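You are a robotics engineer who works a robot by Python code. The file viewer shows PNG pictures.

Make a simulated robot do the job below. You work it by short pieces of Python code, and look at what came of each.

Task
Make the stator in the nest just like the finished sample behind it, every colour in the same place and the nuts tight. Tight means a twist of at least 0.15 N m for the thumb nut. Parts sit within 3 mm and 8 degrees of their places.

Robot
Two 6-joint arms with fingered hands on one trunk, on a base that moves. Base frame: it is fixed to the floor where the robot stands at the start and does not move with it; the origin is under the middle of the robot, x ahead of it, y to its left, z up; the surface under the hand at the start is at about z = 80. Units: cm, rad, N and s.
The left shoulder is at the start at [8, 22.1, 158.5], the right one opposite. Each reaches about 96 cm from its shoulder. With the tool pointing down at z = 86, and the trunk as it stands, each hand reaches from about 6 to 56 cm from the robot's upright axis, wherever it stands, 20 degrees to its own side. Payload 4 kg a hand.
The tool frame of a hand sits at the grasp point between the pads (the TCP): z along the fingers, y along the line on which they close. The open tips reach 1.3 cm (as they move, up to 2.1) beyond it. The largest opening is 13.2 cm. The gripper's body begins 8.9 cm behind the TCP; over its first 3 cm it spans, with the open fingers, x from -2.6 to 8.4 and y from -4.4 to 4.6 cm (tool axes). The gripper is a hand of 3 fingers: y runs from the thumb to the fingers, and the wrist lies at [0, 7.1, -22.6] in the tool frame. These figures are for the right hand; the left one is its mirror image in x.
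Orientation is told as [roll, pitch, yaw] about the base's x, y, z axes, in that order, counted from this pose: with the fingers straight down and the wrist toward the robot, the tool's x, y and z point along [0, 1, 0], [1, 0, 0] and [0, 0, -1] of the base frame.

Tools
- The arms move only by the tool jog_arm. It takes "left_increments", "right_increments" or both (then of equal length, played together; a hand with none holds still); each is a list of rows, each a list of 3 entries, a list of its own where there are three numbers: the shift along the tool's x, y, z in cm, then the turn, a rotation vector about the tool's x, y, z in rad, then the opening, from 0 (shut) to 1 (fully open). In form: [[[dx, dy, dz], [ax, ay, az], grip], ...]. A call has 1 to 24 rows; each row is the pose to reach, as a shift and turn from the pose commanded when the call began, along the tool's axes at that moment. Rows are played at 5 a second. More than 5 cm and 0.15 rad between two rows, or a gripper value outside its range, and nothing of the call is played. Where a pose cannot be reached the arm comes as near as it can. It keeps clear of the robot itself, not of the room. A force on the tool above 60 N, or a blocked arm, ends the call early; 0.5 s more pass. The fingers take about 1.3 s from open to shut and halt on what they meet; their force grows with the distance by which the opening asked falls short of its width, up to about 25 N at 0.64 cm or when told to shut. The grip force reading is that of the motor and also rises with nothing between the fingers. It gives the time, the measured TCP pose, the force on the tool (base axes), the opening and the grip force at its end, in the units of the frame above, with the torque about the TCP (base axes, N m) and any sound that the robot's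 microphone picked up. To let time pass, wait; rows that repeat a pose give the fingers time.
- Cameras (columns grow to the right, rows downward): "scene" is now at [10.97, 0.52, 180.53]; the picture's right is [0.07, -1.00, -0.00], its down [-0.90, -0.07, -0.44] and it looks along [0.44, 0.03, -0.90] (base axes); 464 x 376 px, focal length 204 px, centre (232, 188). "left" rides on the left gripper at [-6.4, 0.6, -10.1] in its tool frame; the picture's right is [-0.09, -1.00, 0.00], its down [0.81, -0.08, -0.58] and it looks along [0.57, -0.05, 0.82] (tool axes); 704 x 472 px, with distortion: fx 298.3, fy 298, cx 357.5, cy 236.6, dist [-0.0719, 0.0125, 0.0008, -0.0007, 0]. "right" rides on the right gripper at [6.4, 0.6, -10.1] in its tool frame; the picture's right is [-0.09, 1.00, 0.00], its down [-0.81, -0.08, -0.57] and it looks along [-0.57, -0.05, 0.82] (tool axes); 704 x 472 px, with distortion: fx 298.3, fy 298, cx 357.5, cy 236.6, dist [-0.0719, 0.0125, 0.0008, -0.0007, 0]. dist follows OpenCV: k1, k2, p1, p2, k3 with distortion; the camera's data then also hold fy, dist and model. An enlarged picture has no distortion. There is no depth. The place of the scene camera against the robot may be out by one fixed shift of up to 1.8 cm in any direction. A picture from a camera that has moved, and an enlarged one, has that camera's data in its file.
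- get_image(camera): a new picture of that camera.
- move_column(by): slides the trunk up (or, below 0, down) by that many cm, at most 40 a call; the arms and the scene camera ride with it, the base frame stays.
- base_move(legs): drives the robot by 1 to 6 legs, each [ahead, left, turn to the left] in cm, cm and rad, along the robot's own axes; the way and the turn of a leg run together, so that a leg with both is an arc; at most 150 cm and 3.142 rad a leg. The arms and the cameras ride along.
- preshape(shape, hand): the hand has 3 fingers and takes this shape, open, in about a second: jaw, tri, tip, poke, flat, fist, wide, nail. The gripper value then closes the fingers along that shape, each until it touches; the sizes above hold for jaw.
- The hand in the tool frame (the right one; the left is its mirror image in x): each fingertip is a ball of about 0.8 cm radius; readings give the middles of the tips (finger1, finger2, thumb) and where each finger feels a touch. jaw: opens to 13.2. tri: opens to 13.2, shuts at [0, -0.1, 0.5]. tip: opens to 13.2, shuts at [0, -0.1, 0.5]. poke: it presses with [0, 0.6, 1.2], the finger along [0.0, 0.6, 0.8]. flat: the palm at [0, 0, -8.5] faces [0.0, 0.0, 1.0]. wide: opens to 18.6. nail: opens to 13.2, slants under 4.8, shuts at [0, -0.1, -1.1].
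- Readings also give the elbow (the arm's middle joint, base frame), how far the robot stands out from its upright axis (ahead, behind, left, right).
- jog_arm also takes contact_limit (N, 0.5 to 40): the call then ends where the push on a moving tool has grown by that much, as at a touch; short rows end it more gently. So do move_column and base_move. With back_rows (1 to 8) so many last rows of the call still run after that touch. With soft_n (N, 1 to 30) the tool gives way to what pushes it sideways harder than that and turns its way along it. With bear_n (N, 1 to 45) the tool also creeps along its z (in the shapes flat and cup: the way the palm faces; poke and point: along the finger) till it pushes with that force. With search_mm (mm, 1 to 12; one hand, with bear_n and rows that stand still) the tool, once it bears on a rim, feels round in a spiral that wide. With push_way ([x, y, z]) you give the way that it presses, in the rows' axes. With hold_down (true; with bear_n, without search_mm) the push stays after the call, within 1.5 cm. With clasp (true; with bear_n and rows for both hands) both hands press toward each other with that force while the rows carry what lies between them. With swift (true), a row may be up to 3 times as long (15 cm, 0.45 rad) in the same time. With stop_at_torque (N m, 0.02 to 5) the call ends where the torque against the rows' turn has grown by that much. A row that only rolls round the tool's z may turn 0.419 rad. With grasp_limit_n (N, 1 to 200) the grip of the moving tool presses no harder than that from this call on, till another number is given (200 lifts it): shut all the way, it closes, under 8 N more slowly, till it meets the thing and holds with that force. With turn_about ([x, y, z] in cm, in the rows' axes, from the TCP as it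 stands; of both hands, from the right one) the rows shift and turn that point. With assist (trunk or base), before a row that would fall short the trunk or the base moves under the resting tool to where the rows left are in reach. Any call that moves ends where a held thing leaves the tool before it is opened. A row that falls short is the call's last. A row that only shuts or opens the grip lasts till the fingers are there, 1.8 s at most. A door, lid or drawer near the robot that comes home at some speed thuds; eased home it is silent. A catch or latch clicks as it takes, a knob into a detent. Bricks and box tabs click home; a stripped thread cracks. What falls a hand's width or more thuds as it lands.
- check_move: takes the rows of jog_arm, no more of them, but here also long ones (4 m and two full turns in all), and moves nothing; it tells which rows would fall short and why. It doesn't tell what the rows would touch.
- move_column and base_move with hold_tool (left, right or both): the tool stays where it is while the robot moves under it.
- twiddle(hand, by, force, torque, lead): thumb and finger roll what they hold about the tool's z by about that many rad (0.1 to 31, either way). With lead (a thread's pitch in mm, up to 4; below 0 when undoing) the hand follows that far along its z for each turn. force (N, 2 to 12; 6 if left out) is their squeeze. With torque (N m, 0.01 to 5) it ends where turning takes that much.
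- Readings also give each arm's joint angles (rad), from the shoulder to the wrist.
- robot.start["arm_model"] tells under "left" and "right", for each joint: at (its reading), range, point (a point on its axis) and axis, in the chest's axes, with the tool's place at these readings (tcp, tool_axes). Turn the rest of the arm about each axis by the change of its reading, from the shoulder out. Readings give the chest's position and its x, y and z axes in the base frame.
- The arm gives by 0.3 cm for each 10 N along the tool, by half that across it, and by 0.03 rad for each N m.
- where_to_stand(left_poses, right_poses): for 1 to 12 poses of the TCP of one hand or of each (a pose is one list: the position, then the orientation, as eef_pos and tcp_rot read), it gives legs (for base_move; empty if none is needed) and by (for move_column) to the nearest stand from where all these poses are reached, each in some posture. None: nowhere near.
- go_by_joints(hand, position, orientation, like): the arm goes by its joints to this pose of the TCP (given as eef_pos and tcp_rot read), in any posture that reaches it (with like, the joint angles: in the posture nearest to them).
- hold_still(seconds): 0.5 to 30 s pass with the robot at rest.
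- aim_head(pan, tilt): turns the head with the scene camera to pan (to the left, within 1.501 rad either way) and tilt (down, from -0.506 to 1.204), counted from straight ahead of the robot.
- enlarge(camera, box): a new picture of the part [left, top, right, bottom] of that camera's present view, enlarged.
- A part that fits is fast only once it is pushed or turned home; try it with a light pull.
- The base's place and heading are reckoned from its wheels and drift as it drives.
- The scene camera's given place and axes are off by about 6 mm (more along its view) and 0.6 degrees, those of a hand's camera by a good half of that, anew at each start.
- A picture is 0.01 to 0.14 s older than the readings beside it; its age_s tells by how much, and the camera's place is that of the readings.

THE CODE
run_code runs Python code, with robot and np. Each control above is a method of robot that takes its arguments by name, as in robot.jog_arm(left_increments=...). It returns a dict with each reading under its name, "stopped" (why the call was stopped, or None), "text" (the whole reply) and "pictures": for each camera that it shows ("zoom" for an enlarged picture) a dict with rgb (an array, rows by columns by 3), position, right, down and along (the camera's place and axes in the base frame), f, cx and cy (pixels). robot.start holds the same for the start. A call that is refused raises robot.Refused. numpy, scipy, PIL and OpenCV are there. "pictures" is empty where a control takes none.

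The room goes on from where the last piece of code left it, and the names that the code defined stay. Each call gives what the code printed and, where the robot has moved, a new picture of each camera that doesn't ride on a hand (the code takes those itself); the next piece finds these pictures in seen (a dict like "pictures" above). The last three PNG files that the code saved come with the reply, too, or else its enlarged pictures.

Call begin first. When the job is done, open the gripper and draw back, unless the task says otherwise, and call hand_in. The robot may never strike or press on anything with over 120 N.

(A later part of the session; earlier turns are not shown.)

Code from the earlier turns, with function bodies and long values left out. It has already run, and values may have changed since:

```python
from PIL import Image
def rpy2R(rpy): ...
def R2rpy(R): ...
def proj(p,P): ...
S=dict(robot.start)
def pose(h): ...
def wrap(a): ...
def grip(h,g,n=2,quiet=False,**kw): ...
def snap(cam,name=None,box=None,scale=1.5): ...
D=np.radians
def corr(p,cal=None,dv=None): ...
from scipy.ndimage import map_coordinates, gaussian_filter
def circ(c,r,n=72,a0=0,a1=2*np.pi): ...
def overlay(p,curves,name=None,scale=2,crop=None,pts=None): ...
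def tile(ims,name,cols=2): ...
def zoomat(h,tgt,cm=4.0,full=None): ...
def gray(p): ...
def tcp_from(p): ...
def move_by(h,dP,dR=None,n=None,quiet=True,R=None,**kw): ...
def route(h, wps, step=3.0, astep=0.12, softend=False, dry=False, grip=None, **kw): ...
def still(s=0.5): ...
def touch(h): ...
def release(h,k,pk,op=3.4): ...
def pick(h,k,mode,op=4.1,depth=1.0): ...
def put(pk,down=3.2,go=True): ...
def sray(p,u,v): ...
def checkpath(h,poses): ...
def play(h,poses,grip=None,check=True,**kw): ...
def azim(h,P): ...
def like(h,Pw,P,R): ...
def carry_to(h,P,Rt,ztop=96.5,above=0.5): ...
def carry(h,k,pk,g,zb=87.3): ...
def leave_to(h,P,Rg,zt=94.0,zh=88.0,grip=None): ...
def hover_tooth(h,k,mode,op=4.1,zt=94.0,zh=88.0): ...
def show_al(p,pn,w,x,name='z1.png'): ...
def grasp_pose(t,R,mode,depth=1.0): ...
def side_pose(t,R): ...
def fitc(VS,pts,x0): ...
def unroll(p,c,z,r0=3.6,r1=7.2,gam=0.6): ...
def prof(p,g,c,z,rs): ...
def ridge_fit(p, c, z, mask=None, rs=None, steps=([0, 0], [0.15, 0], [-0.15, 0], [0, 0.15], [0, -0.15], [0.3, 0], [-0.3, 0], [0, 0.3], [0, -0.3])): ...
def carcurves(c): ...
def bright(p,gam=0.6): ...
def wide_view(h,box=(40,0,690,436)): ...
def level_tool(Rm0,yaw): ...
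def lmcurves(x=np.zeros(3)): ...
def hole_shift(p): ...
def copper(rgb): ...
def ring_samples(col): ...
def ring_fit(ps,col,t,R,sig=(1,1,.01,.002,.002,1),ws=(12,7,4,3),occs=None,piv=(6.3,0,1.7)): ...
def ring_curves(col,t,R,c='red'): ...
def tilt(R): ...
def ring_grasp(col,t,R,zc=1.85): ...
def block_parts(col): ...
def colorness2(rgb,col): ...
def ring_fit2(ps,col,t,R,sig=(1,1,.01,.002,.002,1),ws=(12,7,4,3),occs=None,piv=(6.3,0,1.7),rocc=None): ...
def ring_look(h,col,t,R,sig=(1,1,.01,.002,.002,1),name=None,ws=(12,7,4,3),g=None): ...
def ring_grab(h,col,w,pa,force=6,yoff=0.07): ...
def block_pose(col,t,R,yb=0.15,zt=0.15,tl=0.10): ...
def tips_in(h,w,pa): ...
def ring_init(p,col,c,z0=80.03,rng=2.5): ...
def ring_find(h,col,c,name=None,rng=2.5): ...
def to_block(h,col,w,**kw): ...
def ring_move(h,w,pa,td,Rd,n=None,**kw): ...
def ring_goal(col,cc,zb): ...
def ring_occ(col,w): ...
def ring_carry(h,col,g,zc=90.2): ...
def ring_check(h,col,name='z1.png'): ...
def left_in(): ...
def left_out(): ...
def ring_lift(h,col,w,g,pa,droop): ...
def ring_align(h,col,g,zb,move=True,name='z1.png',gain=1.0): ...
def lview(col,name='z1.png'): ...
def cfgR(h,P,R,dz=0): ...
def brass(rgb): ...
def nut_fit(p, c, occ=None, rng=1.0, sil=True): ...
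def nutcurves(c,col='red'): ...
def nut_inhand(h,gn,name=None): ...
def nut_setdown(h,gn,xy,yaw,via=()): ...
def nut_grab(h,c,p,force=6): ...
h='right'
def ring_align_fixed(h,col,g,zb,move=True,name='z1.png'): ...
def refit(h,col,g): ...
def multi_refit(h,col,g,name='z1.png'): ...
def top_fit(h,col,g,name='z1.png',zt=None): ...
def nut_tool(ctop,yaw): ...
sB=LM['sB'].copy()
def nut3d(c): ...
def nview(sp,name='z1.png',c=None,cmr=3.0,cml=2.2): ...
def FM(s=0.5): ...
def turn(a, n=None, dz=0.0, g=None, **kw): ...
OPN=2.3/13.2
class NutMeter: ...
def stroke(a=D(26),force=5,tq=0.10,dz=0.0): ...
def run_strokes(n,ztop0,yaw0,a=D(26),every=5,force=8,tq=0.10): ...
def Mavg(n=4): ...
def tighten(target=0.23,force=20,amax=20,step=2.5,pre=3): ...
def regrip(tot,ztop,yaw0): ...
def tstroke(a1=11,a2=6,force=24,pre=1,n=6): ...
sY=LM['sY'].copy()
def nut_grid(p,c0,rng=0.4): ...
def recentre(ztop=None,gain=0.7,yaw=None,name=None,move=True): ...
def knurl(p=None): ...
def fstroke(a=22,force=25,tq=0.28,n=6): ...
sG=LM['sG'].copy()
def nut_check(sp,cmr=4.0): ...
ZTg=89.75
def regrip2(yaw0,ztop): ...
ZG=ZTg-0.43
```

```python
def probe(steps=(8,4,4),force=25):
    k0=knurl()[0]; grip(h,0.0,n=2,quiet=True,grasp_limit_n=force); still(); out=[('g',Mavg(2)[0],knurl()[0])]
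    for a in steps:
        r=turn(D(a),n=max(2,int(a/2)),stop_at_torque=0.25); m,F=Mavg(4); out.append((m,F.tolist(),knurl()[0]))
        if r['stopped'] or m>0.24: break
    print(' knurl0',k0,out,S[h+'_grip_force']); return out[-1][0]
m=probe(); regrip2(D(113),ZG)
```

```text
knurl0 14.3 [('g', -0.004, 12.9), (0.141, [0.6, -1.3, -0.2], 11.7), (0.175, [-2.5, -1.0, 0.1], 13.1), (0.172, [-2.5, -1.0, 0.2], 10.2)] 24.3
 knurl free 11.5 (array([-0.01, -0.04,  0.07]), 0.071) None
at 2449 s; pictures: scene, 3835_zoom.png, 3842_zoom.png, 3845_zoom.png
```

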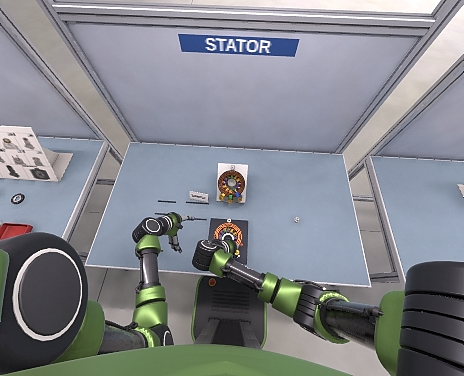

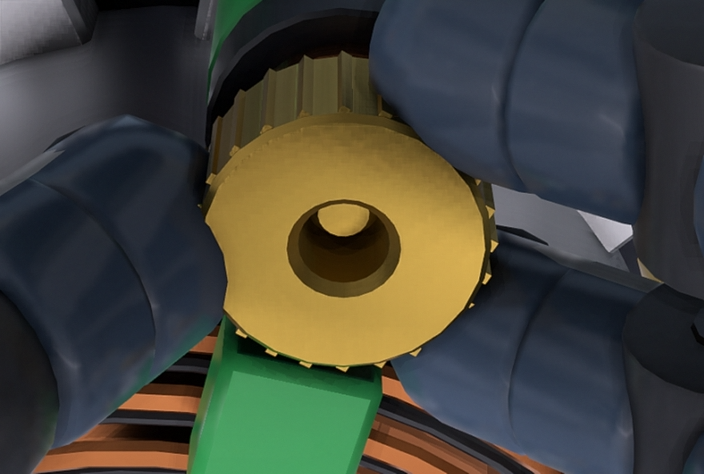

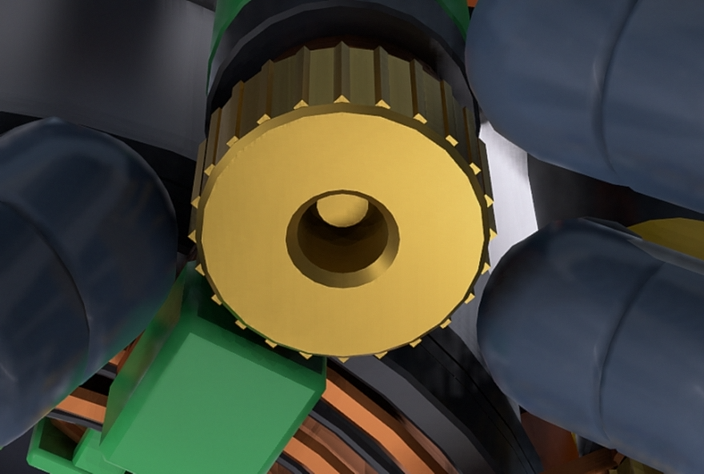

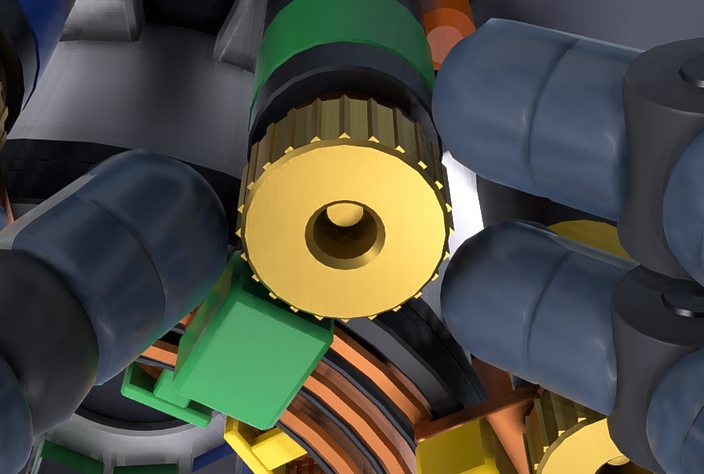

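```python
gn=np.array([0.0,0.2,0.05]); print(recentre(ZG,yaw=D(113),gain=0.9)); print(recentre(ZG,yaw=D(113)),touch(h))
for i in range(4):
    m,tot=fstroke(18,tq=0.27,n=7); print('   ',touch(h)); regrip2(D(113),ZG)
    if m>0.245: break
pr,pl=nview(sG)
```

```text
(array([ 0.03, -0.05, -0.14]), 0.072)
(array([ 0.11,  0.08, -0.3 ]), 0.062) None
 knurl0 11.2 turned 17.4 M 0.27 then 0.249 [ 1.  -1.9  0. ] grip 24.9 None
    [[0.94, 1.05, 0.36], [-0.8, 0.75, 0.44], [0.08, -0.74, 0.36]]
 knurl free 7.3 (array([-0.08, -0.01,  0.14]), 0.069) [None, [-0.6, 0.93, 0.43], None]
at 2460 s; pictures: scene, z1.png
```

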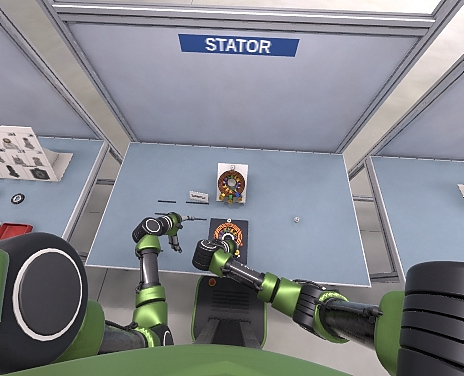

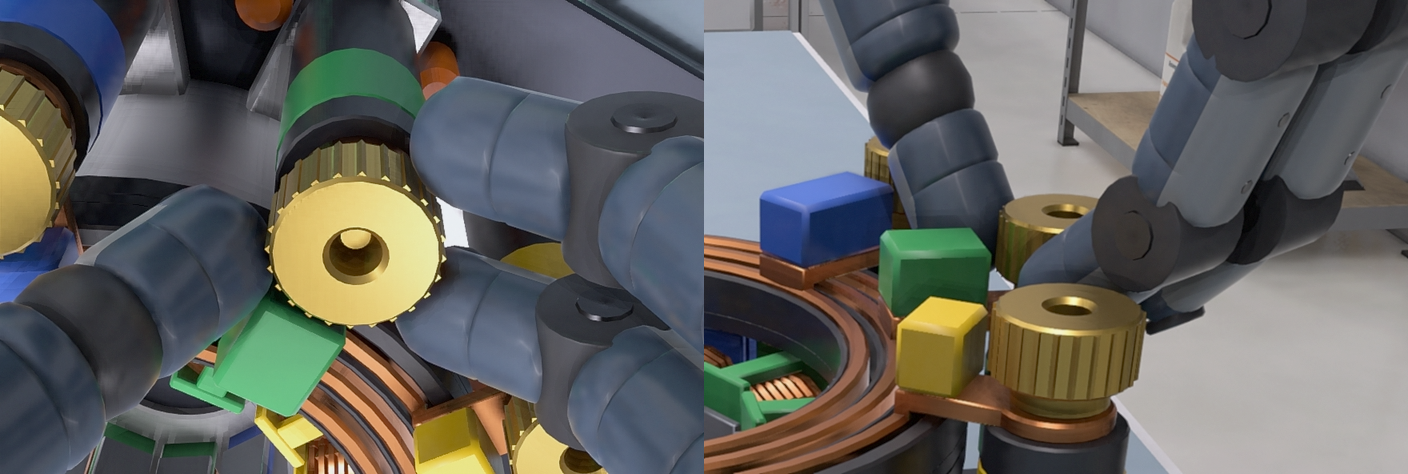

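```python
print(S[h+'_grip_width'],S[h+'_grip_force'],S[h+'_fingertips'],FM(),touch(h))
grip(h,2.45/13.2,n=3); still(); print(touch(h),FM())
pr,pl=nview(sG)
```

```text
2.28 0.0 [[1.22, 1.83, 0.46], [-1.17, 1.54, 0.34], [0.0, -1.73, 0.17]] (array([-0.21, -0.05, -0.03]), array([ 0.  , -0.02,  0.01])) None
r t=2466 pos [49.47 19.85 89.21] rpy [-0.002 -0.002  1.971] F [-0.7  0.1  0.3] M [ 0.   -0.01  0.02] w 2.05 gf 0.0 q [-1.18 -0.09  0.    1.51 -0.58 -1.81 -1.01]
   tips [[1.22, 1.83, 0.46], [-1.28, 1.5, 0.5], [0.03, -1.72, 0.31]] {}
None (array([ 0.23, -0.23,  0.  ]), array([ 0.01,  0.  , -0.03]))
at 2468 s; pictures: scene, z1.png
```

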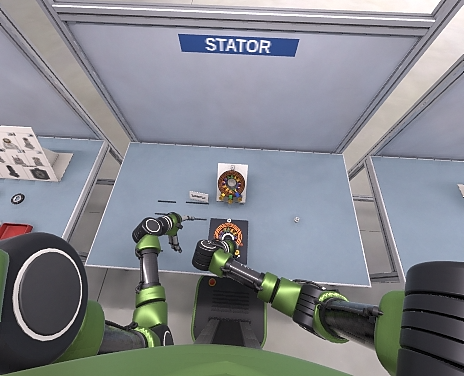

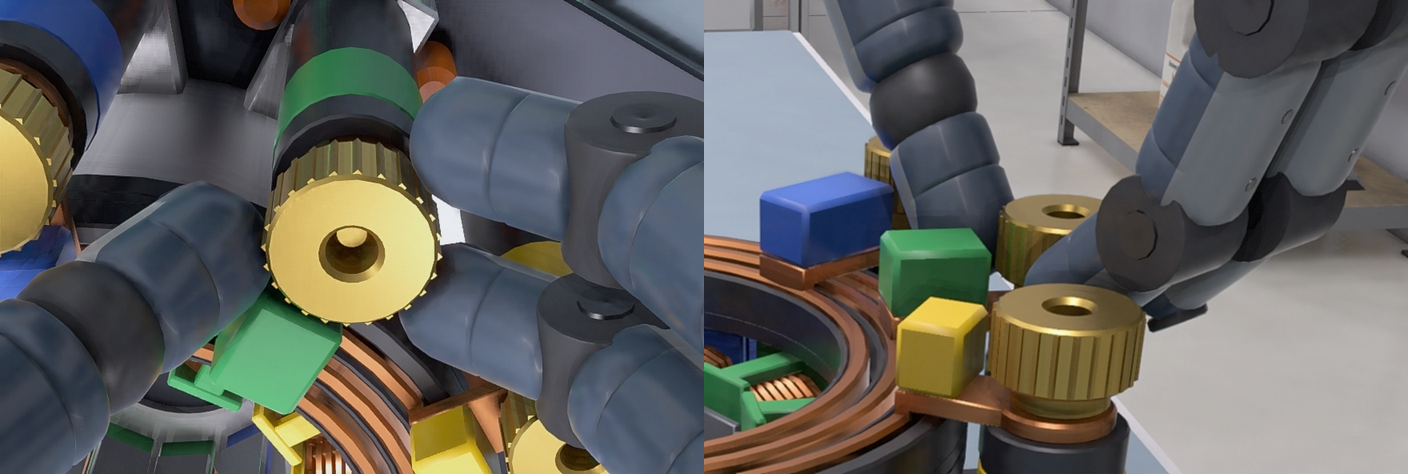

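```python
r=move_by(h,[0,0,3.0],n=10,contact_limit=3); still(); print(r['stopped'],touch(h),S[h+'_fingertips'])
grip(h,4.0/13.2,n=3); grip(h,OPN,n=3); still(); print(S[h+'_fingertips'])
pr=zoomat(h,sG+[0,0,0.3],6.0); pl=zoomat('left',sG+[0,0,0],3.0)
tile([overlay(bright(pr,0.8),[],None,1),overlay(bright(pl,0.8),[],None,1).rotate(180)],'z1.png')
```

```text
None None [[1.24, 2.1, 0.57], [-1.18, 1.97, 0.54], [0.06, -2.06, 0.35]]
r t=2472 pos [49.31 19.83 92.23] rpy [-0.002 -0.002  1.971] F [0.4 0.  0.5] M [-0.01 -0.03 -0.04] w 3.87 gf 0.1 q [-1.18 -0.11  0.    1.62 -0.6  -1.89 -1.06]
   tips [[1.2, 2.77, 0.56], [-1.15, 2.79, 0.51], [0.01, -2.92, 0.4]] {}
r t=2473 pos [49.3  19.82 92.23] rpy [-0.002 -0.002  1.971] F [ 0.3  0.3 -0.7] M [ 0.   -0.01 -0.02] w 2.25 gf 0.0 q [-1.18 -0.11  0.    1.62 -0.6  -1.89 -1.06]
   tips [[1.18, 1.89, 0.64], [-1.25, 1.89, 0.53], [-0.04, -2.09, 0.38]] {}
[[1.18, 1.89, 0.64], [-1.25, 1.89, 0.53], [-0.05, -2.09, 0.42]]
at 2474 s; pictures: scene, z1.png
```

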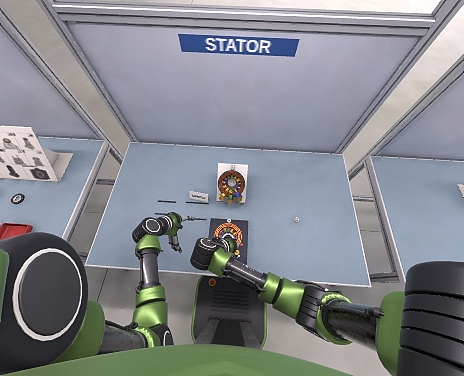

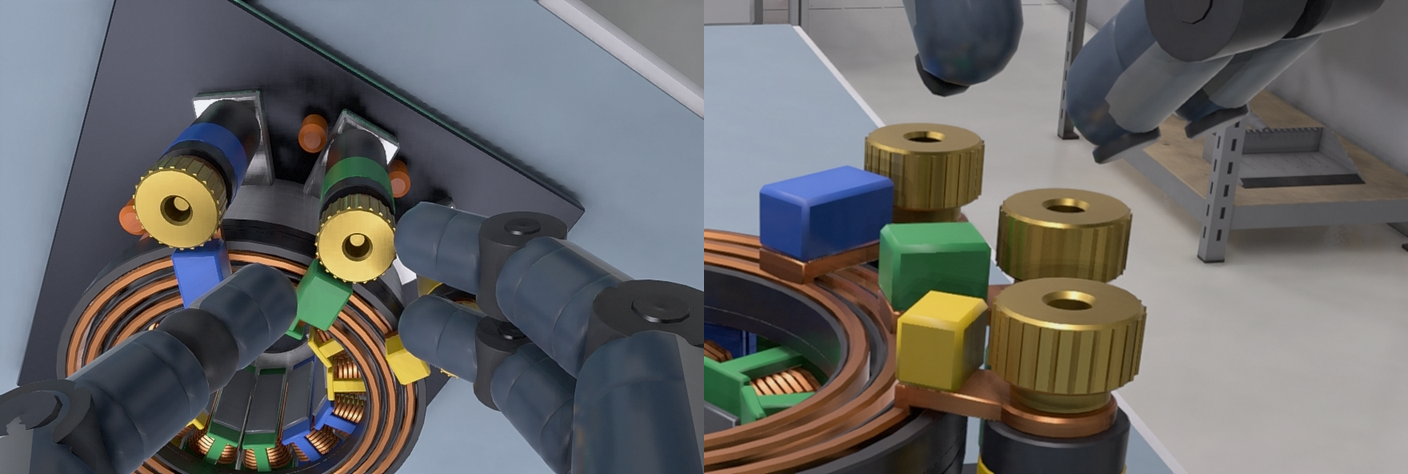

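```python
route('left',[((66,43,95),D(-170))])
gn=np.array([0.0,0.2,0.15])
ZN=89.32
Pn,Rn=pose(h)
Pt,Rt=nut_tool(np.r_[sB[:2],ZN+3.5],D(280))
wps=[(np.r_[Pn[:2],94.5],None),((52,8,95),D(100)),((52,8,95),D(10)),((52,8,95),D(-80)),(Pt,Rt)]
for ww in (wps,[(np.r_[Pn[:2],94.5],None),((52,12,94.5),D(113)),((52,12,94.5),D(280)),(Pt,Rt)]):
    W_,fin,x=route(h,ww,dry=True); print(W_,np.round(x,2),len(fin),np.round(np.degrees([R2rpy(q[1])[2] for q in fin[::4]])),np.round(max(np.degrees(np.arccos(-q[1][2,2])) for q in fin)))
```

```text
code185:8: RuntimeWarning: invalid value encountered in arccos
  W_,fin,x=route(h,ww,dry=True); print(W_,np.round(x,2),len(fin),np.round(np.degrees([R2rpy(q[1])[2] for q in fin[::4]])),np.round(max(np.degrees(np.arccos(-q[1][2,2])) for q in fin)))
0.03713000000000011 [-0.6  -0.33  1.83  0.69 -1.37  1.71] 37 [113. 103.  81.  56.  30.   3. -23. -48. -74. -80.] 18.0
0.03713000000000011 [-0.6  -0.33  1.83  0.69 -1.37  1.71] 35 [113. 106.  80.  54.  26.  -1. -27. -53. -80.] 18.0
at 2486 s; pictures: scene
```

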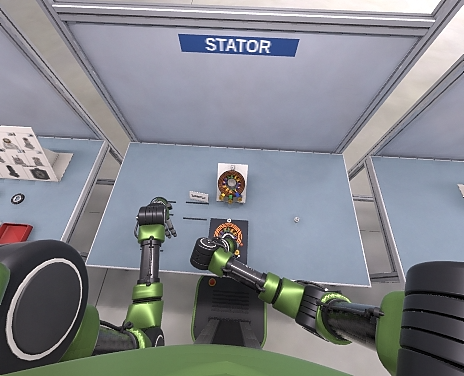

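```python
route(h,wps); still()
def onto_nut(sp,yaw):
    c0=np.r_[sp[:2],ZN]
    for zz in (1.6,1.5):
        p=zoomat(h,c0,2.6); c,sc=nut_grid(p,c0,0.6); Pm,Rm=tcp_from(p); Rg=rpy2R([0,0,yaw]); d=c+[0,0,zz]-Rg@gn-Pm; print(' nut',np.round(c,2),sc,np.round(d,2))
        assert sc>0.04
        r=move_by(h,d*[.85,.85,1],Rg@Rm.T,contact_limit=3); still(); assert not r['stopped']
    r=move_by(h,[0,0,-1.5],n=8,contact_limit=3); still(); print(r['stopped'],touch(h)); assert not r['stopped']
    print(recentre(ZN,yaw=yaw,name='z1.png'),touch(h))
onto_nut(sB,D(280))
```

```text
nut [49.48 15.46 89.32] 0.059 [-0.26  0.09 -1.98]
 nut [49.52 15.37 89.32] 0.065 [-0.07  0.03 -0.19]
None [None, None, [0.29, -3.3, -0.17]]
(array([-0.07, -0.05, -0.01]), 0.064) None
at 2502 s; pictures: scene, z1.png
```

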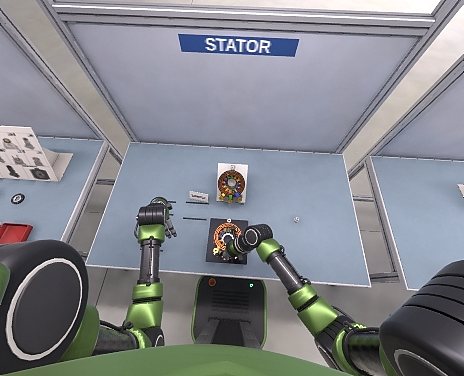

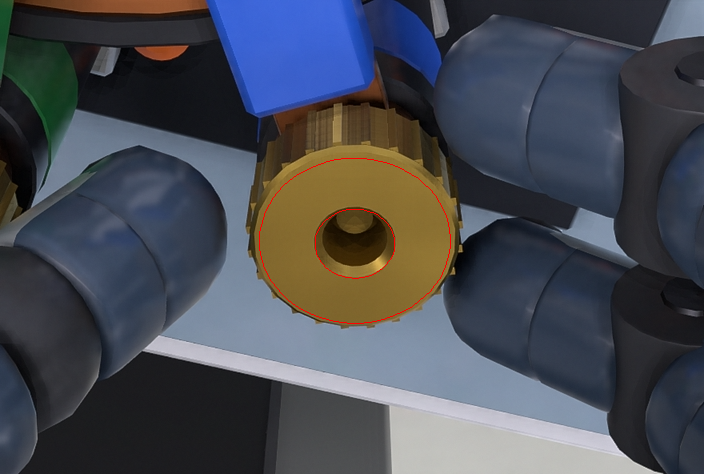

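```python
gn=np.array([0.0,0.2,0.22]); print(recentre(ZN,yaw=D(280)))
for i in range(3):
    m,tot=fstroke(18,tq=0.27,n=7); print('   ',touch(h)); regrip2(D(280),ZN)
    if m>0.22: break
overlay(knurl()[1],[],'z1.png',1)
```

```text
(array([0.05, 0.03, 0.19]), 0.07)
 knurl0 14.4 turned 17.6 M 0.15 then 0.139 [2.1 2.  0.1] grip 24.5 None
    [[0.79, 0.89, 0.49], [-0.86, 0.9, 0.35], [0.08, -0.88, 0.25]]
 knurl free 13.1 (array([-0.09,  0.01, -0.1 ]), 0.067) None
 knurl0 13.9 turned 17.4 M 0.24 then 0.245 [ 0.5  2.8 -0.2] grip 25.1 None
    [[0.85, 1.0, 0.49], [-0.68, 0.79, 0.46], [0.1, -0.76, 0.25]]
 knurl free 11.3 (array([ 0.02, -0.01,  0.03]), 0.069) None
at 2524 s; pictures: scene, z1.png
```

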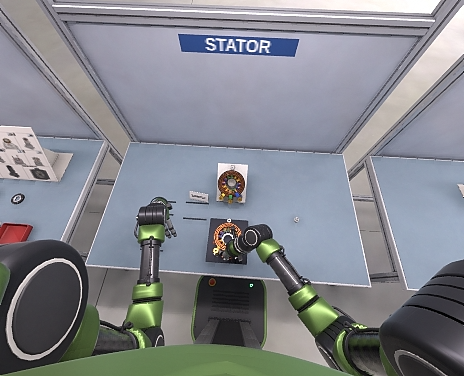

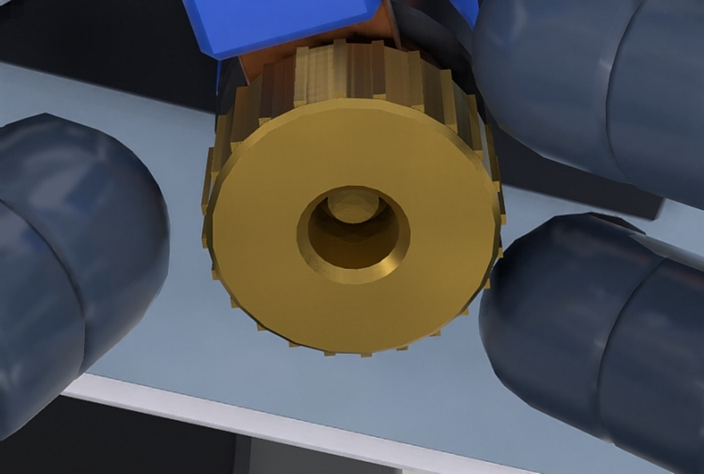

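```python
m,tot=fstroke(17,tq=0.27,n=7); print('   ',touch(h)); regrip2(D(280),ZN)
r=move_by(h,[0,0,3.0],n=8,contact_limit=3); still(); assert not r['stopped']
Pt,Rt=nut_tool(np.r_[sG[:2],ZN+3.0],D(244))
route(h,[(Pt,Rt)]); still(); print(S[h+'_joint angles'])
gn=np.array([0.0,0.2,0.2])
onto_nut(sG,D(244))
```

```text
knurl0 11.3 turned 16.2 M 0.2 then 0.234 [-1.4  3.5 -0. ] grip 25.4 None
    [[0.87, 0.99, 0.54], [-0.68, 0.81, 0.55], [0.11, -0.87, 0.27]]
 knurl free 10.7 (array([-0.  , -0.01,  0.04]), 0.07) None
[-0.885, -0.365, 0.0, 1.848, 0.365, -0.86, 2.573]
 nut [49.16 20.21 89.32] 0.064 [-0.33  0.19 -1.57]
 nut [49.01 20.02 89.32] 0.064 [-0.03  0.03 -0.06]
None None
(array([-0.09,  0.06, -0.08]), 0.06) None
at 2545 s; pictures: scene, z1.png
```

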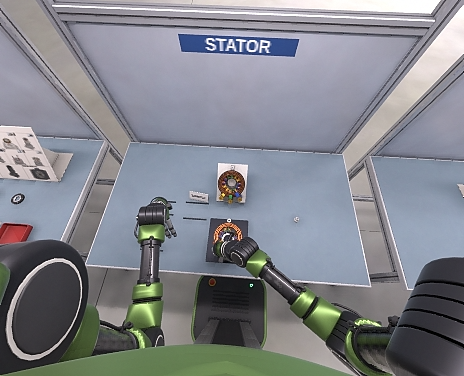

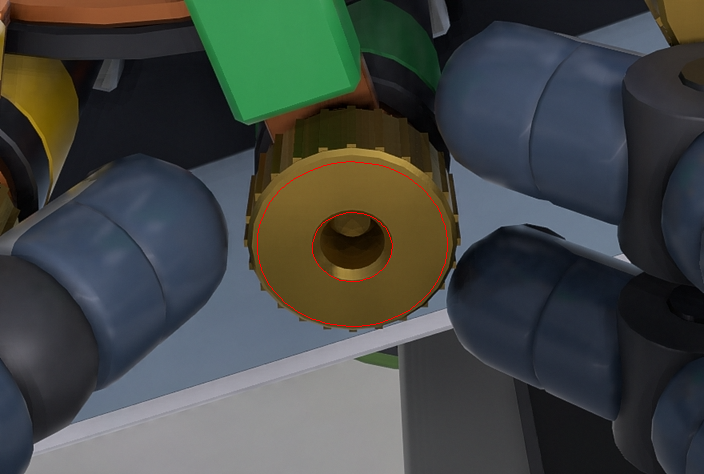

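```python
print(recentre(ZN,yaw=D(245)))
good=0
for i in range(4):
    m,tot=fstroke(16.5,tq=0.27,n=7); print('   ',touch(h),S[h+'_joint angles'][-1]); regrip2(D(245),ZN)
    good+=m>0.215
    if good>=2: break
overlay(knurl()[1],[],'z1.png',1)
```

```text
(array([-0.03,  0.03, -0.02]), 0.062)
 knurl0 12.6 turned 14.8 M 0.13 then 0.168 [-1.7  2.3 -0. ] grip 24.6 None
    [[0.79, 1.02, 0.52], [-0.86, 0.8, 0.37], [0.02, -0.92, 0.33]] 3.0
 knurl free 9.6 (array([-0.13,  0.06, -0.07]), 0.058) None
 knurl0 9.4 turned 14.8 M 0.18 then 0.218 [-0.7  5.1 -0.1] grip 24.5 None
    [[0.78, 0.98, 0.46], [-0.68, 0.78, 0.42], [0.13, -0.84, 0.28]] 2.995
 knurl free 6.6 (array([-0.09,  0.08,  0.13]), 0.066) [[1.55, 3.51, -0.14], None, None]
 knurl0 6.8 turned 16.3 M 0.06 then 0.108 [-0.7  3.4  0.3] grip 25.2 None
    [[0.64, 0.78, 0.43], [-0.91, 0.89, 0.47], [-0.09, -0.95, 0.34]] 3.018
 knurl free 3.1 (array([0.01, 0.01, 0.13]), 0.068) None
 knurl0 3.2 turned 15.9 M 0.14 then 0.146 [0.1 5.  0. ] grip 25.3 None
    [[0.79, 0.9, 0.49], [-0.81, 0.95, 0.29], [0.01, -0.9, 0.31]] 3.012
 knurl free 3.4 (array([-0.03, -0.  , -0.09]), 0.064) [[1.6, 3.49, -0.1], None, None]
at 2591 s; pictures: scene, z1.png
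```

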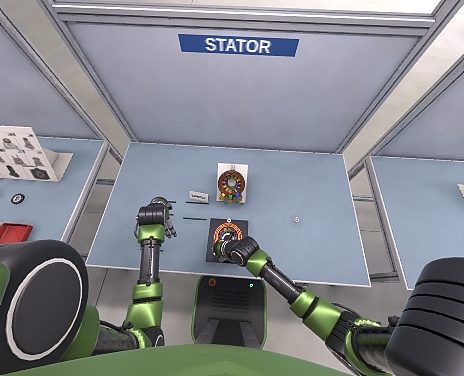

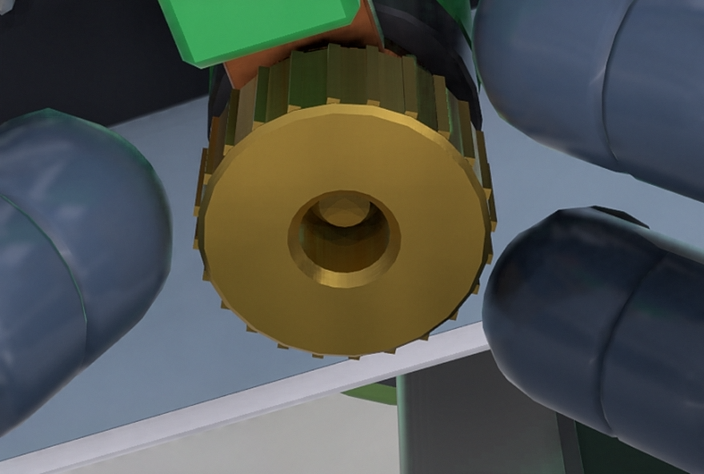

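```python
print(recentre(ZN,yaw=D(247)),touch(h))
for P_,yw in (((50,36,89),-170),((48,37,89),-165),((52,35,89),-175)):
    W_,fin,x=route('left',[((60,41,93),D(-170)),(P_,D(yw))],dry=True); print(P_,yw,W_,np.round(x,2))
route('left',[((60,41,93),D(-170)),((50,36,89),D(-170))]); still()
pl=zoomat('left',sG+[0,0,0],1.0); overlay(bright(pl,0.8),[(circ(np.r_[sG[:2],ZN],1.08),'red')],'z1.png',1.5)
```

```text
(array([0.  , 0.04, 0.08]), 0.069) None
(50, 36, 89) -170 0.14669786376307936 [-0.59 -0.69  1.9  -0.73 -0.91 -1.82]
(48, 37, 89) -165 0.14669786376307936 [-0.71 -0.72  1.91 -0.76 -1.03 -1.62]
(52, 35, 89) -175 0.14669786376307936 [-0.5  -0.65  1.89 -0.66 -0.82 -2.01]
at 2594 s; pictures: scene, z1.png
```

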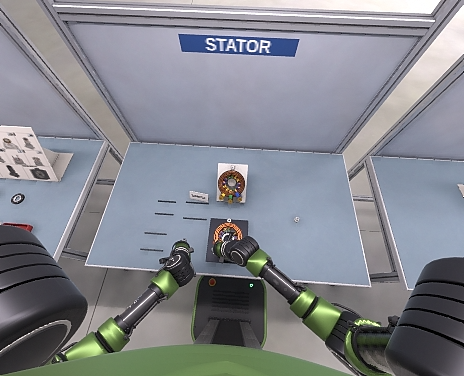

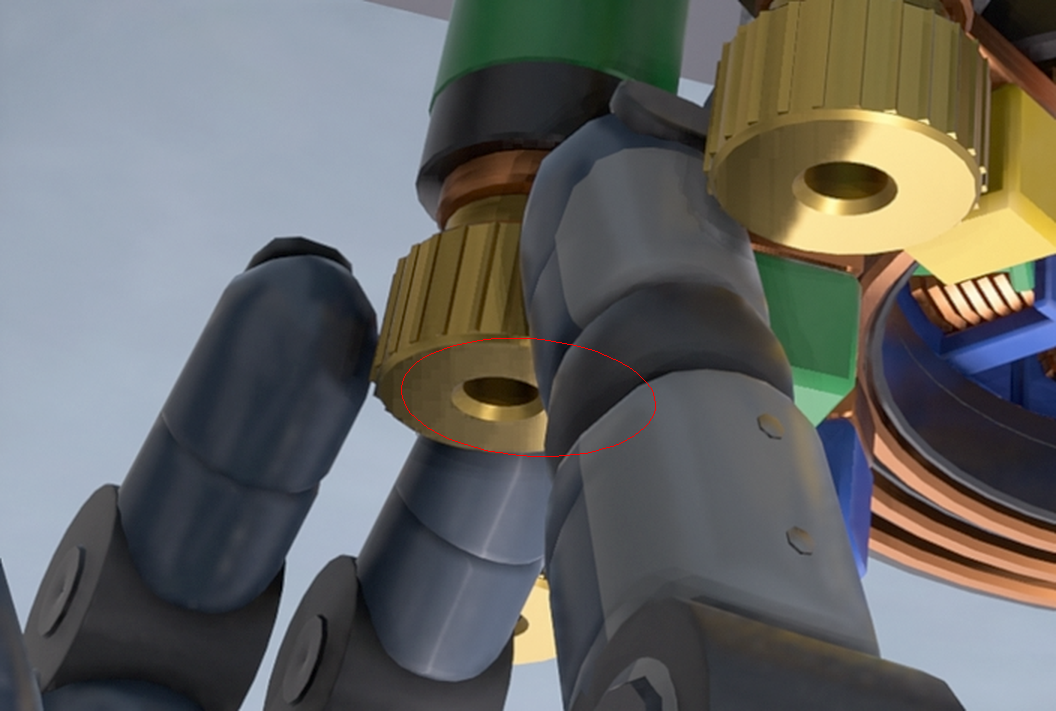

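```python
p_=corr(snap('left')); u,v=proj(p_,sG)[0]; BOX=[u-59.6,v-40,u+59.6,v+40]
def lpic(): return corr(snap('left',None,BOX))
def ribs(p,cn,a0,a1):
    a=np.radians(np.arange(a0,a1,0.25)); g_=gray(p); prof=0
    for dz in np.arange(0.15,0.8,0.05):
        uv=proj(p,np.c_[cn[0]+1.08*np.cos(a),cn[1]+1.08*np.sin(a),0*a+cn[2]-dz]); prof=prof+map_coordinates(g_,[uv[:,1],uv[:,0]],order=1)
    prof=np.abs(np.gradient(gaussian_filter(prof,1.5))); prof=prof-gaussian_filter(prof,25); return prof
p0=lpic(); cn,sc=nut_grid(p0,np.r_[sG[:2]+[-0.25,0.05],ZN],0.3); print(cn,sc)
base=ribs(p0,cn,97,150)
def rib_shift(p):
    pr_=ribs(p,cn,97,150); s=np.arange(-28,9); cc=[np.dot(base[30:-10],np.roll(pr_,-k)[30:-10]) for k in s]; return s[int(np.argmax(cc))]*0.25
def crop(p): return Image.fromarray(np.asarray(p['rgb']).astype(np.uint8)).crop((240,110,410,300))
ims=[crop(p0)]
grip(h,0.0,n=2,quiet=True,grasp_limit_n=25); still(); p=lpic(); ims.append(crop(p)); print('gripped',Mavg(3),rib_shift(p),touch(h))
for k in range(8):
    r=turn(D(2),n=1); M1=S[h+'_moment'][2]; m,F=Mavg(3); p=lpic(); ims.append(crop(p)); print(2*k+2,M1,m,F,rib_shift(p),touch(h),S[h+'_joint angles'][-1])
    if m>0.25: break
regrip2(D(247),ZN); p=lpic(); ims.append(crop(p)); print('free',rib_shift(p))
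tile([i.resize((255,285)) for i in ims],'z1.png',cols=4)
```

```text
[49.031 19.88  89.32 ] 0.04
gripped (-0.017, array([-2.9,  0.9,  0. ])) -0.25 [[0.92, 0.92, 0.51], [-0.7, 0.81, 0.44], [0.05, -0.74, 0.28]]
2 0.05 0.039 [-3.5  2.8  0.1] 0.0 [[0.92, 1.01, 0.51], [-0.69, 0.81, 0.52], [0.16, -0.79, 0.28]] 2.534
4 0.1 0.118 [-3.2  2.1 -0.1] -0.5 [[0.81, 1.02, 0.48], [-0.69, 0.81, 0.54], [0.13, -0.72, 0.31]] 2.585
6 0.15 0.165 [-2.9  0.4  0. ] -4.25 [[0.83, 0.98, 0.52], [-0.64, 0.84, 0.56], [0.06, -0.86, 0.32]] 2.653
8 0.17 0.177 [-3.1  1.9  0.2] -4.5 [[0.81, 1.02, 0.47], [-0.66, 0.76, 0.53], [0.06, -0.88, 0.29]] 2.705
10 0.17 0.142 [-1.3  0.1 -0. ] -4.75 [[0.84, 0.94, 0.47], [-0.69, 0.77, 0.43], [-0.01, -0.79, 0.28]] 2.78
12 0.18 0.183 [-0.6 -1.4  0.2] -4.5 [[0.83, 1.0, 0.45], [-0.77, 0.91, 0.49], [-0.02, -0.85, 0.27]] 2.843
14 0.2 0.182 [-0.3 -1.3  0. ] -5.0 [[0.85, 1.02, 0.41], [-0.67, 0.9, 0.51], [0.0, -0.76, 0.3]] 2.901
16 0.23 0.231 [ 0.3 -1.7 -0. ] -5.0 [[0.76, 1.01, 0.53], [-0.67, 0.83, 0.49], [-0.01, -0.79, 0.25]] 2.972
 knurl free 2.9 (array([-0.01, -0.07,  0.02]), 0.075) None
free -4.5
at 2620 s; pictures: scene, z1.png
```

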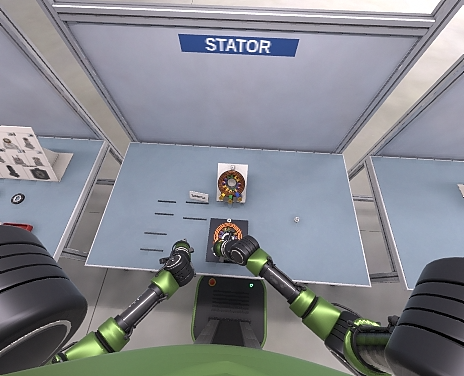

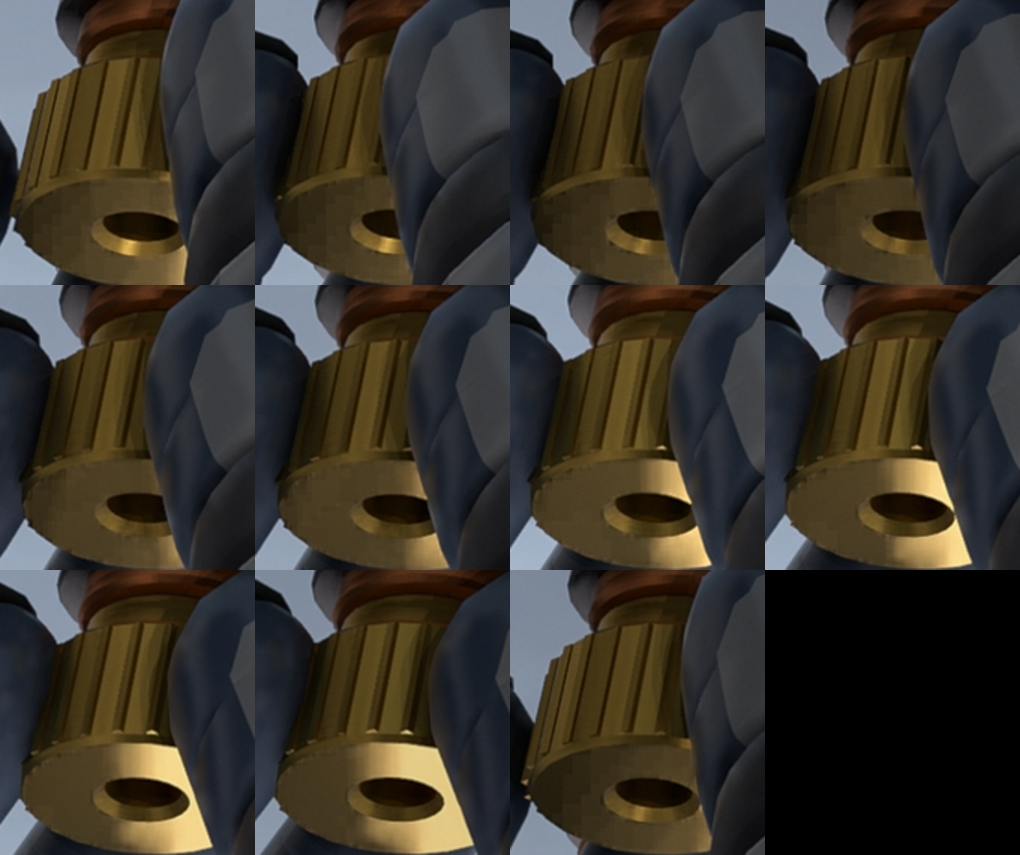

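```python
r=move_by(h,[0,0,3.0],n=8,contact_limit=3); still(); assert not r['stopped']
route('left',[((54,37.5,89.5),D(-178))])
Pn,Rn=pose(h)
Pt,Rt=nut_tool(np.r_[sY[:2],ZN+3.5],D(210))
wps=[(np.r_[Pn[:2],94.5],None),((52,8,95),D(-100)),((52,8,95),D(10)),((52,8,95),D(100)),((52,10,95),D(175)),(Pt+[0,0,1],Rt),(Pt,Rt)]
W_,fin,x=route(h,wps,dry=True); print(W_,np.round(x,2),np.round(np.degrees([R2rpy(q[1])[2] for q in fin[::4]])))
route(h,wps); still()
onto_nut(sY,D(210))
```

```text
0.03713000000000011 [-1.08 -0.24  1.77 -0.3  -0.88 -2.66] [-113. -103.  -79.  -52.  -25.    2.   30.   56.   81.  107.  134.  161. -173. -150.]
 nut [51.41 24.29 89.32] 0.059 [-0.18  0.14 -2.04]
 nut [51.39 24.29 89.32] 0.062 [-0.14  0.02 -0.23]
None None
(array([0.02, 0.04, 0.05]), 0.058) None
at 2644 s; pictures: scene, z1.png
```

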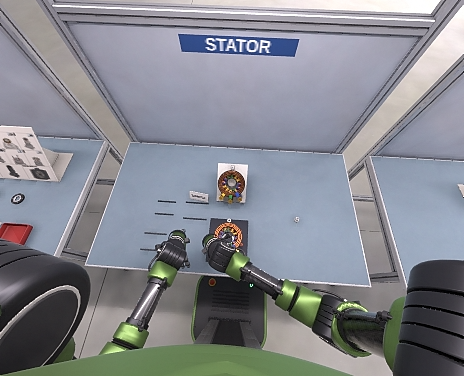

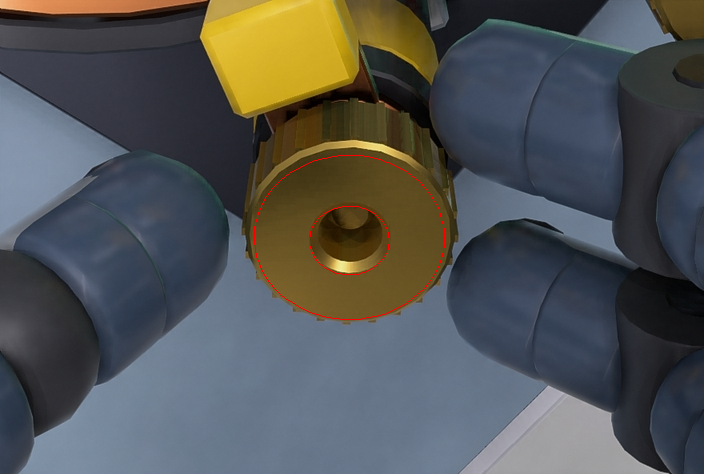

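```python
print(recentre(ZN,yaw=D(212)),touch(h))
p_=corr(snap('left')); u,v=proj(p_,sY)[0]; BOX=[u-59.6,v-40,u+59.6,v+40]
def step_test(sp,yaw0,n=8,arc=(60,115)):
    global cn,base
    p0=lpic(); cn,sc=nut_grid(p0,np.r_[sp[:2],ZN],0.4); base=ribs(p0,cn,*arc); u,v=proj(p0,cn-[0,0,0.5])[0]
    def rs(p):
        c_,_=nut_grid(p,cn,0.15); pr_=ribs(p,c_,*arc); s=np.arange(-48,9); cc=[np.dot(base[50:-10],np.roll(pr_,-k)[50:-10]) for k in s]; return s[int(np.argmax(cc))]*0.25
    def crop(p): return Image.fromarray(np.asarray(p['rgb']).astype(np.uint8)).crop((int(u)-135,int(v)-135,int(u)+135,int(v)+135))
    ims=[crop(p0)]; k0=knurl()[0]
    grip(h,0.0,n=2,quiet=True,grasp_limit_n=25); still(); p=lpic(); ims.append(crop(p)); print('knurl',k0,'gripped',Mavg(3),rs(p),touch(h))
    for k in range(n):
        r=turn(D(2),n=1); M1=S[h+'_moment'][2]; m,F=Mavg(3); p=lpic(); ims.append(crop(p)); print(2*k+2,M1,m,F,rs(p),touch(h))
        if m>0.25: break
    regrip2(yaw0,ZN); p=lpic(); ims.append(crop(p)); print('free',rs(p))
    tile(ims,'z1.png',cols=4)
step_test(sY,D(212),9)
```

```text
(array([ 0.09, -0.08,  0.19]), 0.074) None
knurl 7.2 gripped (-0.024, array([ 0.5, -0.1, -0. ])) -0.25 [[0.81, 0.87, 0.61], [-0.8, 0.84, 0.34], [0.03, -0.91, 0.33]]
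2 0.07 0.045 [-0.8 -1.2  0.2] 0.0 [[0.79, 0.96, 0.49], [-0.82, 0.82, 0.42], [0.01, -0.84, 0.29]]
4 0.08 0.102 [-1.6 -1.4 -2.8] 0.5 [[0.82, 0.94, 0.48], [-0.79, 0.8, 0.47], [0.04, -0.92, 0.35]]
6 0.12 0.135 [-1.3 -1.5  0.1] -0.75 [[0.83, 1.05, 0.46], [-0.6, 0.93, 0.42], [0.03, -0.86, 0.29]]
8 0.14 0.148 [-1.3 -1.5  0.4] -1.25 [[0.78, 0.96, 0.47], [-0.66, 0.87, 0.41], [0.14, -0.97, 0.41]]
10 0.17 0.202 [-1.3 -1.3  0.1] -1.75 [[0.76, 0.89, 0.41], [-0.74, 0.94, 0.37], [0.12, -0.92, 0.33]]
12 0.19 0.16 [-0.9 -2.  -0. ] -1.5 [[0.85, 0.91, 0.4], [-0.76, 0.88, 0.46], [-0.08, -0.95, 0.31]]
14 0.11 0.124 [ 1.5 -2.4 -0.1] -1.5 [[0.83, 0.94, 0.41], [-0.8, 0.92, 0.46], [-0.01, -0.9, 0.33]]
16 0.1 0.119 [ 1.4 -1.9 -0.1] -1.25 [[0.79, 0.81, 0.42], [-0.77, 0.86, 0.4], [0.03, -0.89, 0.28]]
18 0.13 0.155 [ 1.9 -3.8  0. ] -1.25 [[0.75, 0.8, 0.42], [-0.8, 0.8, 0.41], [0.03, -0.92, 0.26]]
 knurl free 7.4 (array([-0.03,  0.05,  0.01]), 0.063) [[0.63, 0.95, 0.36], None, [0.04, -0.89, 0.25]]
free 0.0
at 2675 s; pictures: scene, z1.png
```

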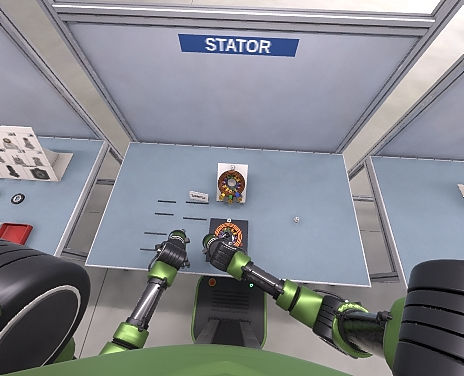

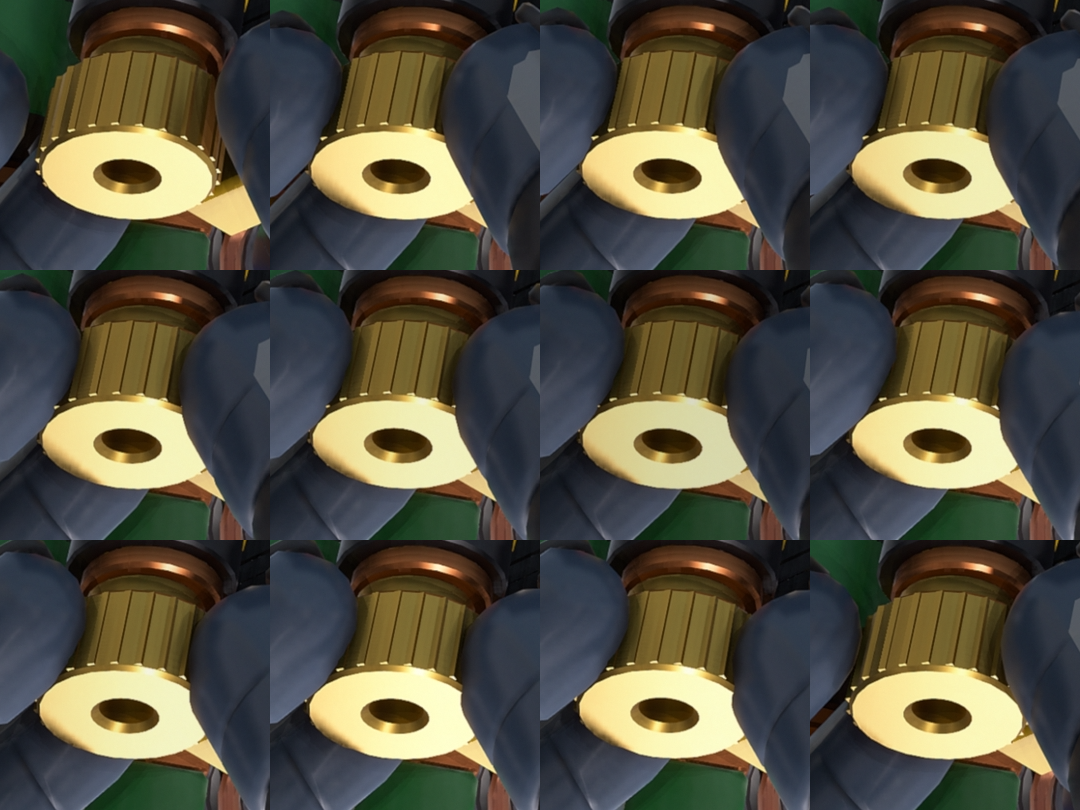

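```python
print(S[h+'_grip_width'],S[h+'_grip_force'],S[h+'_fingertips'],FM(),touch(h))
r=grip(h,2.7/13.2,n=3); print(r['text'][-400:] if 'note' in r['text'] else ''); still(); print(touch(h),FM())
r=move_by(h,[0,0,3.5],n=12,contact_limit=3); still(); print(r['stopped'],touch(h),S[h+'_fingertips'])
print('ribs',end=' '); p=lpic(); pr_=ribs(p,nut_grid(p,cn,0.15)[0],60,115); s=np.arange(-24,25); print(s[int(np.argmax([np.dot(base[30:-30],np.roll(pr_,-k)[30:-30]) for k in s]))]*0.25)
pl=zoomat('left',sG+[0.5,0,-0.5],4.5); overlay(bright(pl,0.8),[],None,2).rotate(180).save('z1.png')
```

```text
2.11 0.0 [[1.13, 1.6, 0.37], [-1.23, 1.61, 0.53], [0.0, -1.71, 0.39]] (array([-0.27, -0.59, -0.24]), array([ 0.01,  0.03, -0.03])) [[0.76, 1.01, 0.47], None, None]
r t=2677 pos [51.29 24.39 89.28] rpy [-0.003  0.002 -2.585] F [1.2 1.2 1.4] M [-0.01  0.03 -0.02] w 2.64 gf 0.0 q [-1.1  -0.24  0.    1.65 -0.32 -0.77 -2.64]
   tips [[1.25, 1.91, 0.44], [-1.21, 2.14, 0.5], [-0.01, -2.26, 0.34]] {'right_touch': [[1.7, 3.52, -0.12], None, None]}

[[1.71, 3.52, -0.16], None, None] (array([1.01, 1.52, 1.26]), array([0.01, 0.02, 0.  ]))
None None [[1.15, 2.14, 0.46], [-1.21, 2.14, 0.5], [-0.01, -2.26, 0.34]]
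ribs 0.25
at 2681 s; pictures: scene, z1.png
```

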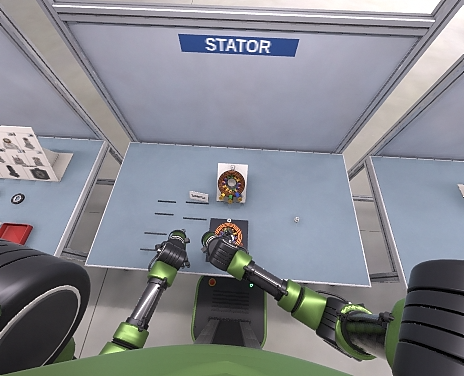

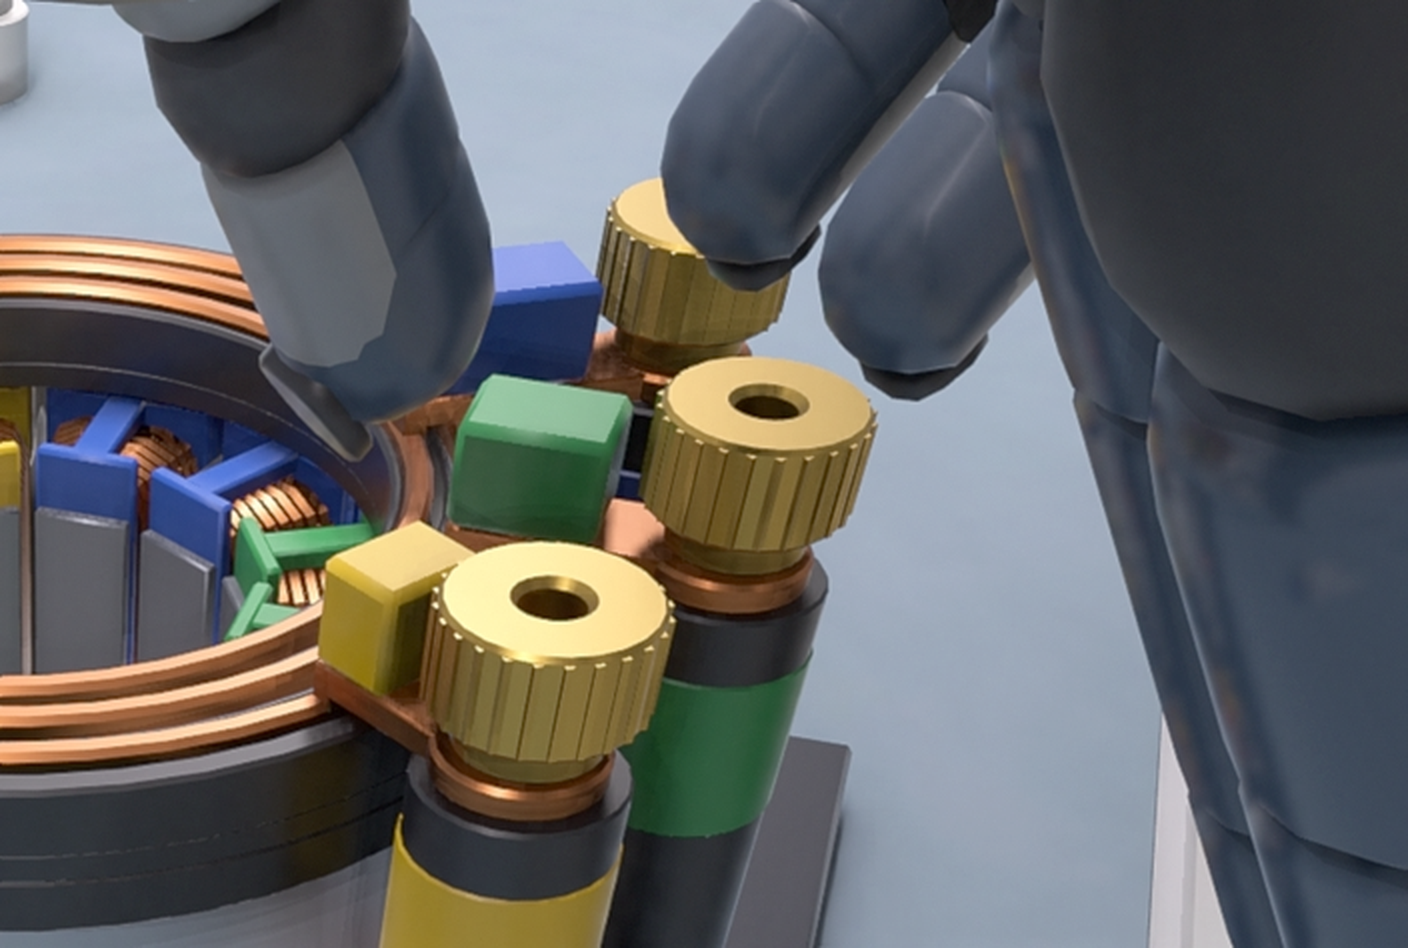

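```python
Pn,Rn=pose(h)
PL=np.array([62.94,-16.75,83.47])
route(h,[(np.r_[Pn[:2],95],None),((54,8,95),D(170)),((60,-8,94),D(130)),((PL[0]+4*np.cos(D(210)),PL[1]+4*np.sin(D(210)),90),D(120)),((PL[0]+5*np.cos(D(210)),PL[1]+5*np.sin(D(210)),85),D(120))]); still()
p=zoomat(h,PL-[0,0,1.5],2.6)
overlay(p,[(circ(PL,0.4),'red'),(circ(PL-[0,0,0.51],0.76),'red'),(circ(np.r_[PL[:2],81.38],1.11),'cyan')],'z1.png',2)
```

```text
at 2686 s; pictures: scene, z1.png
```

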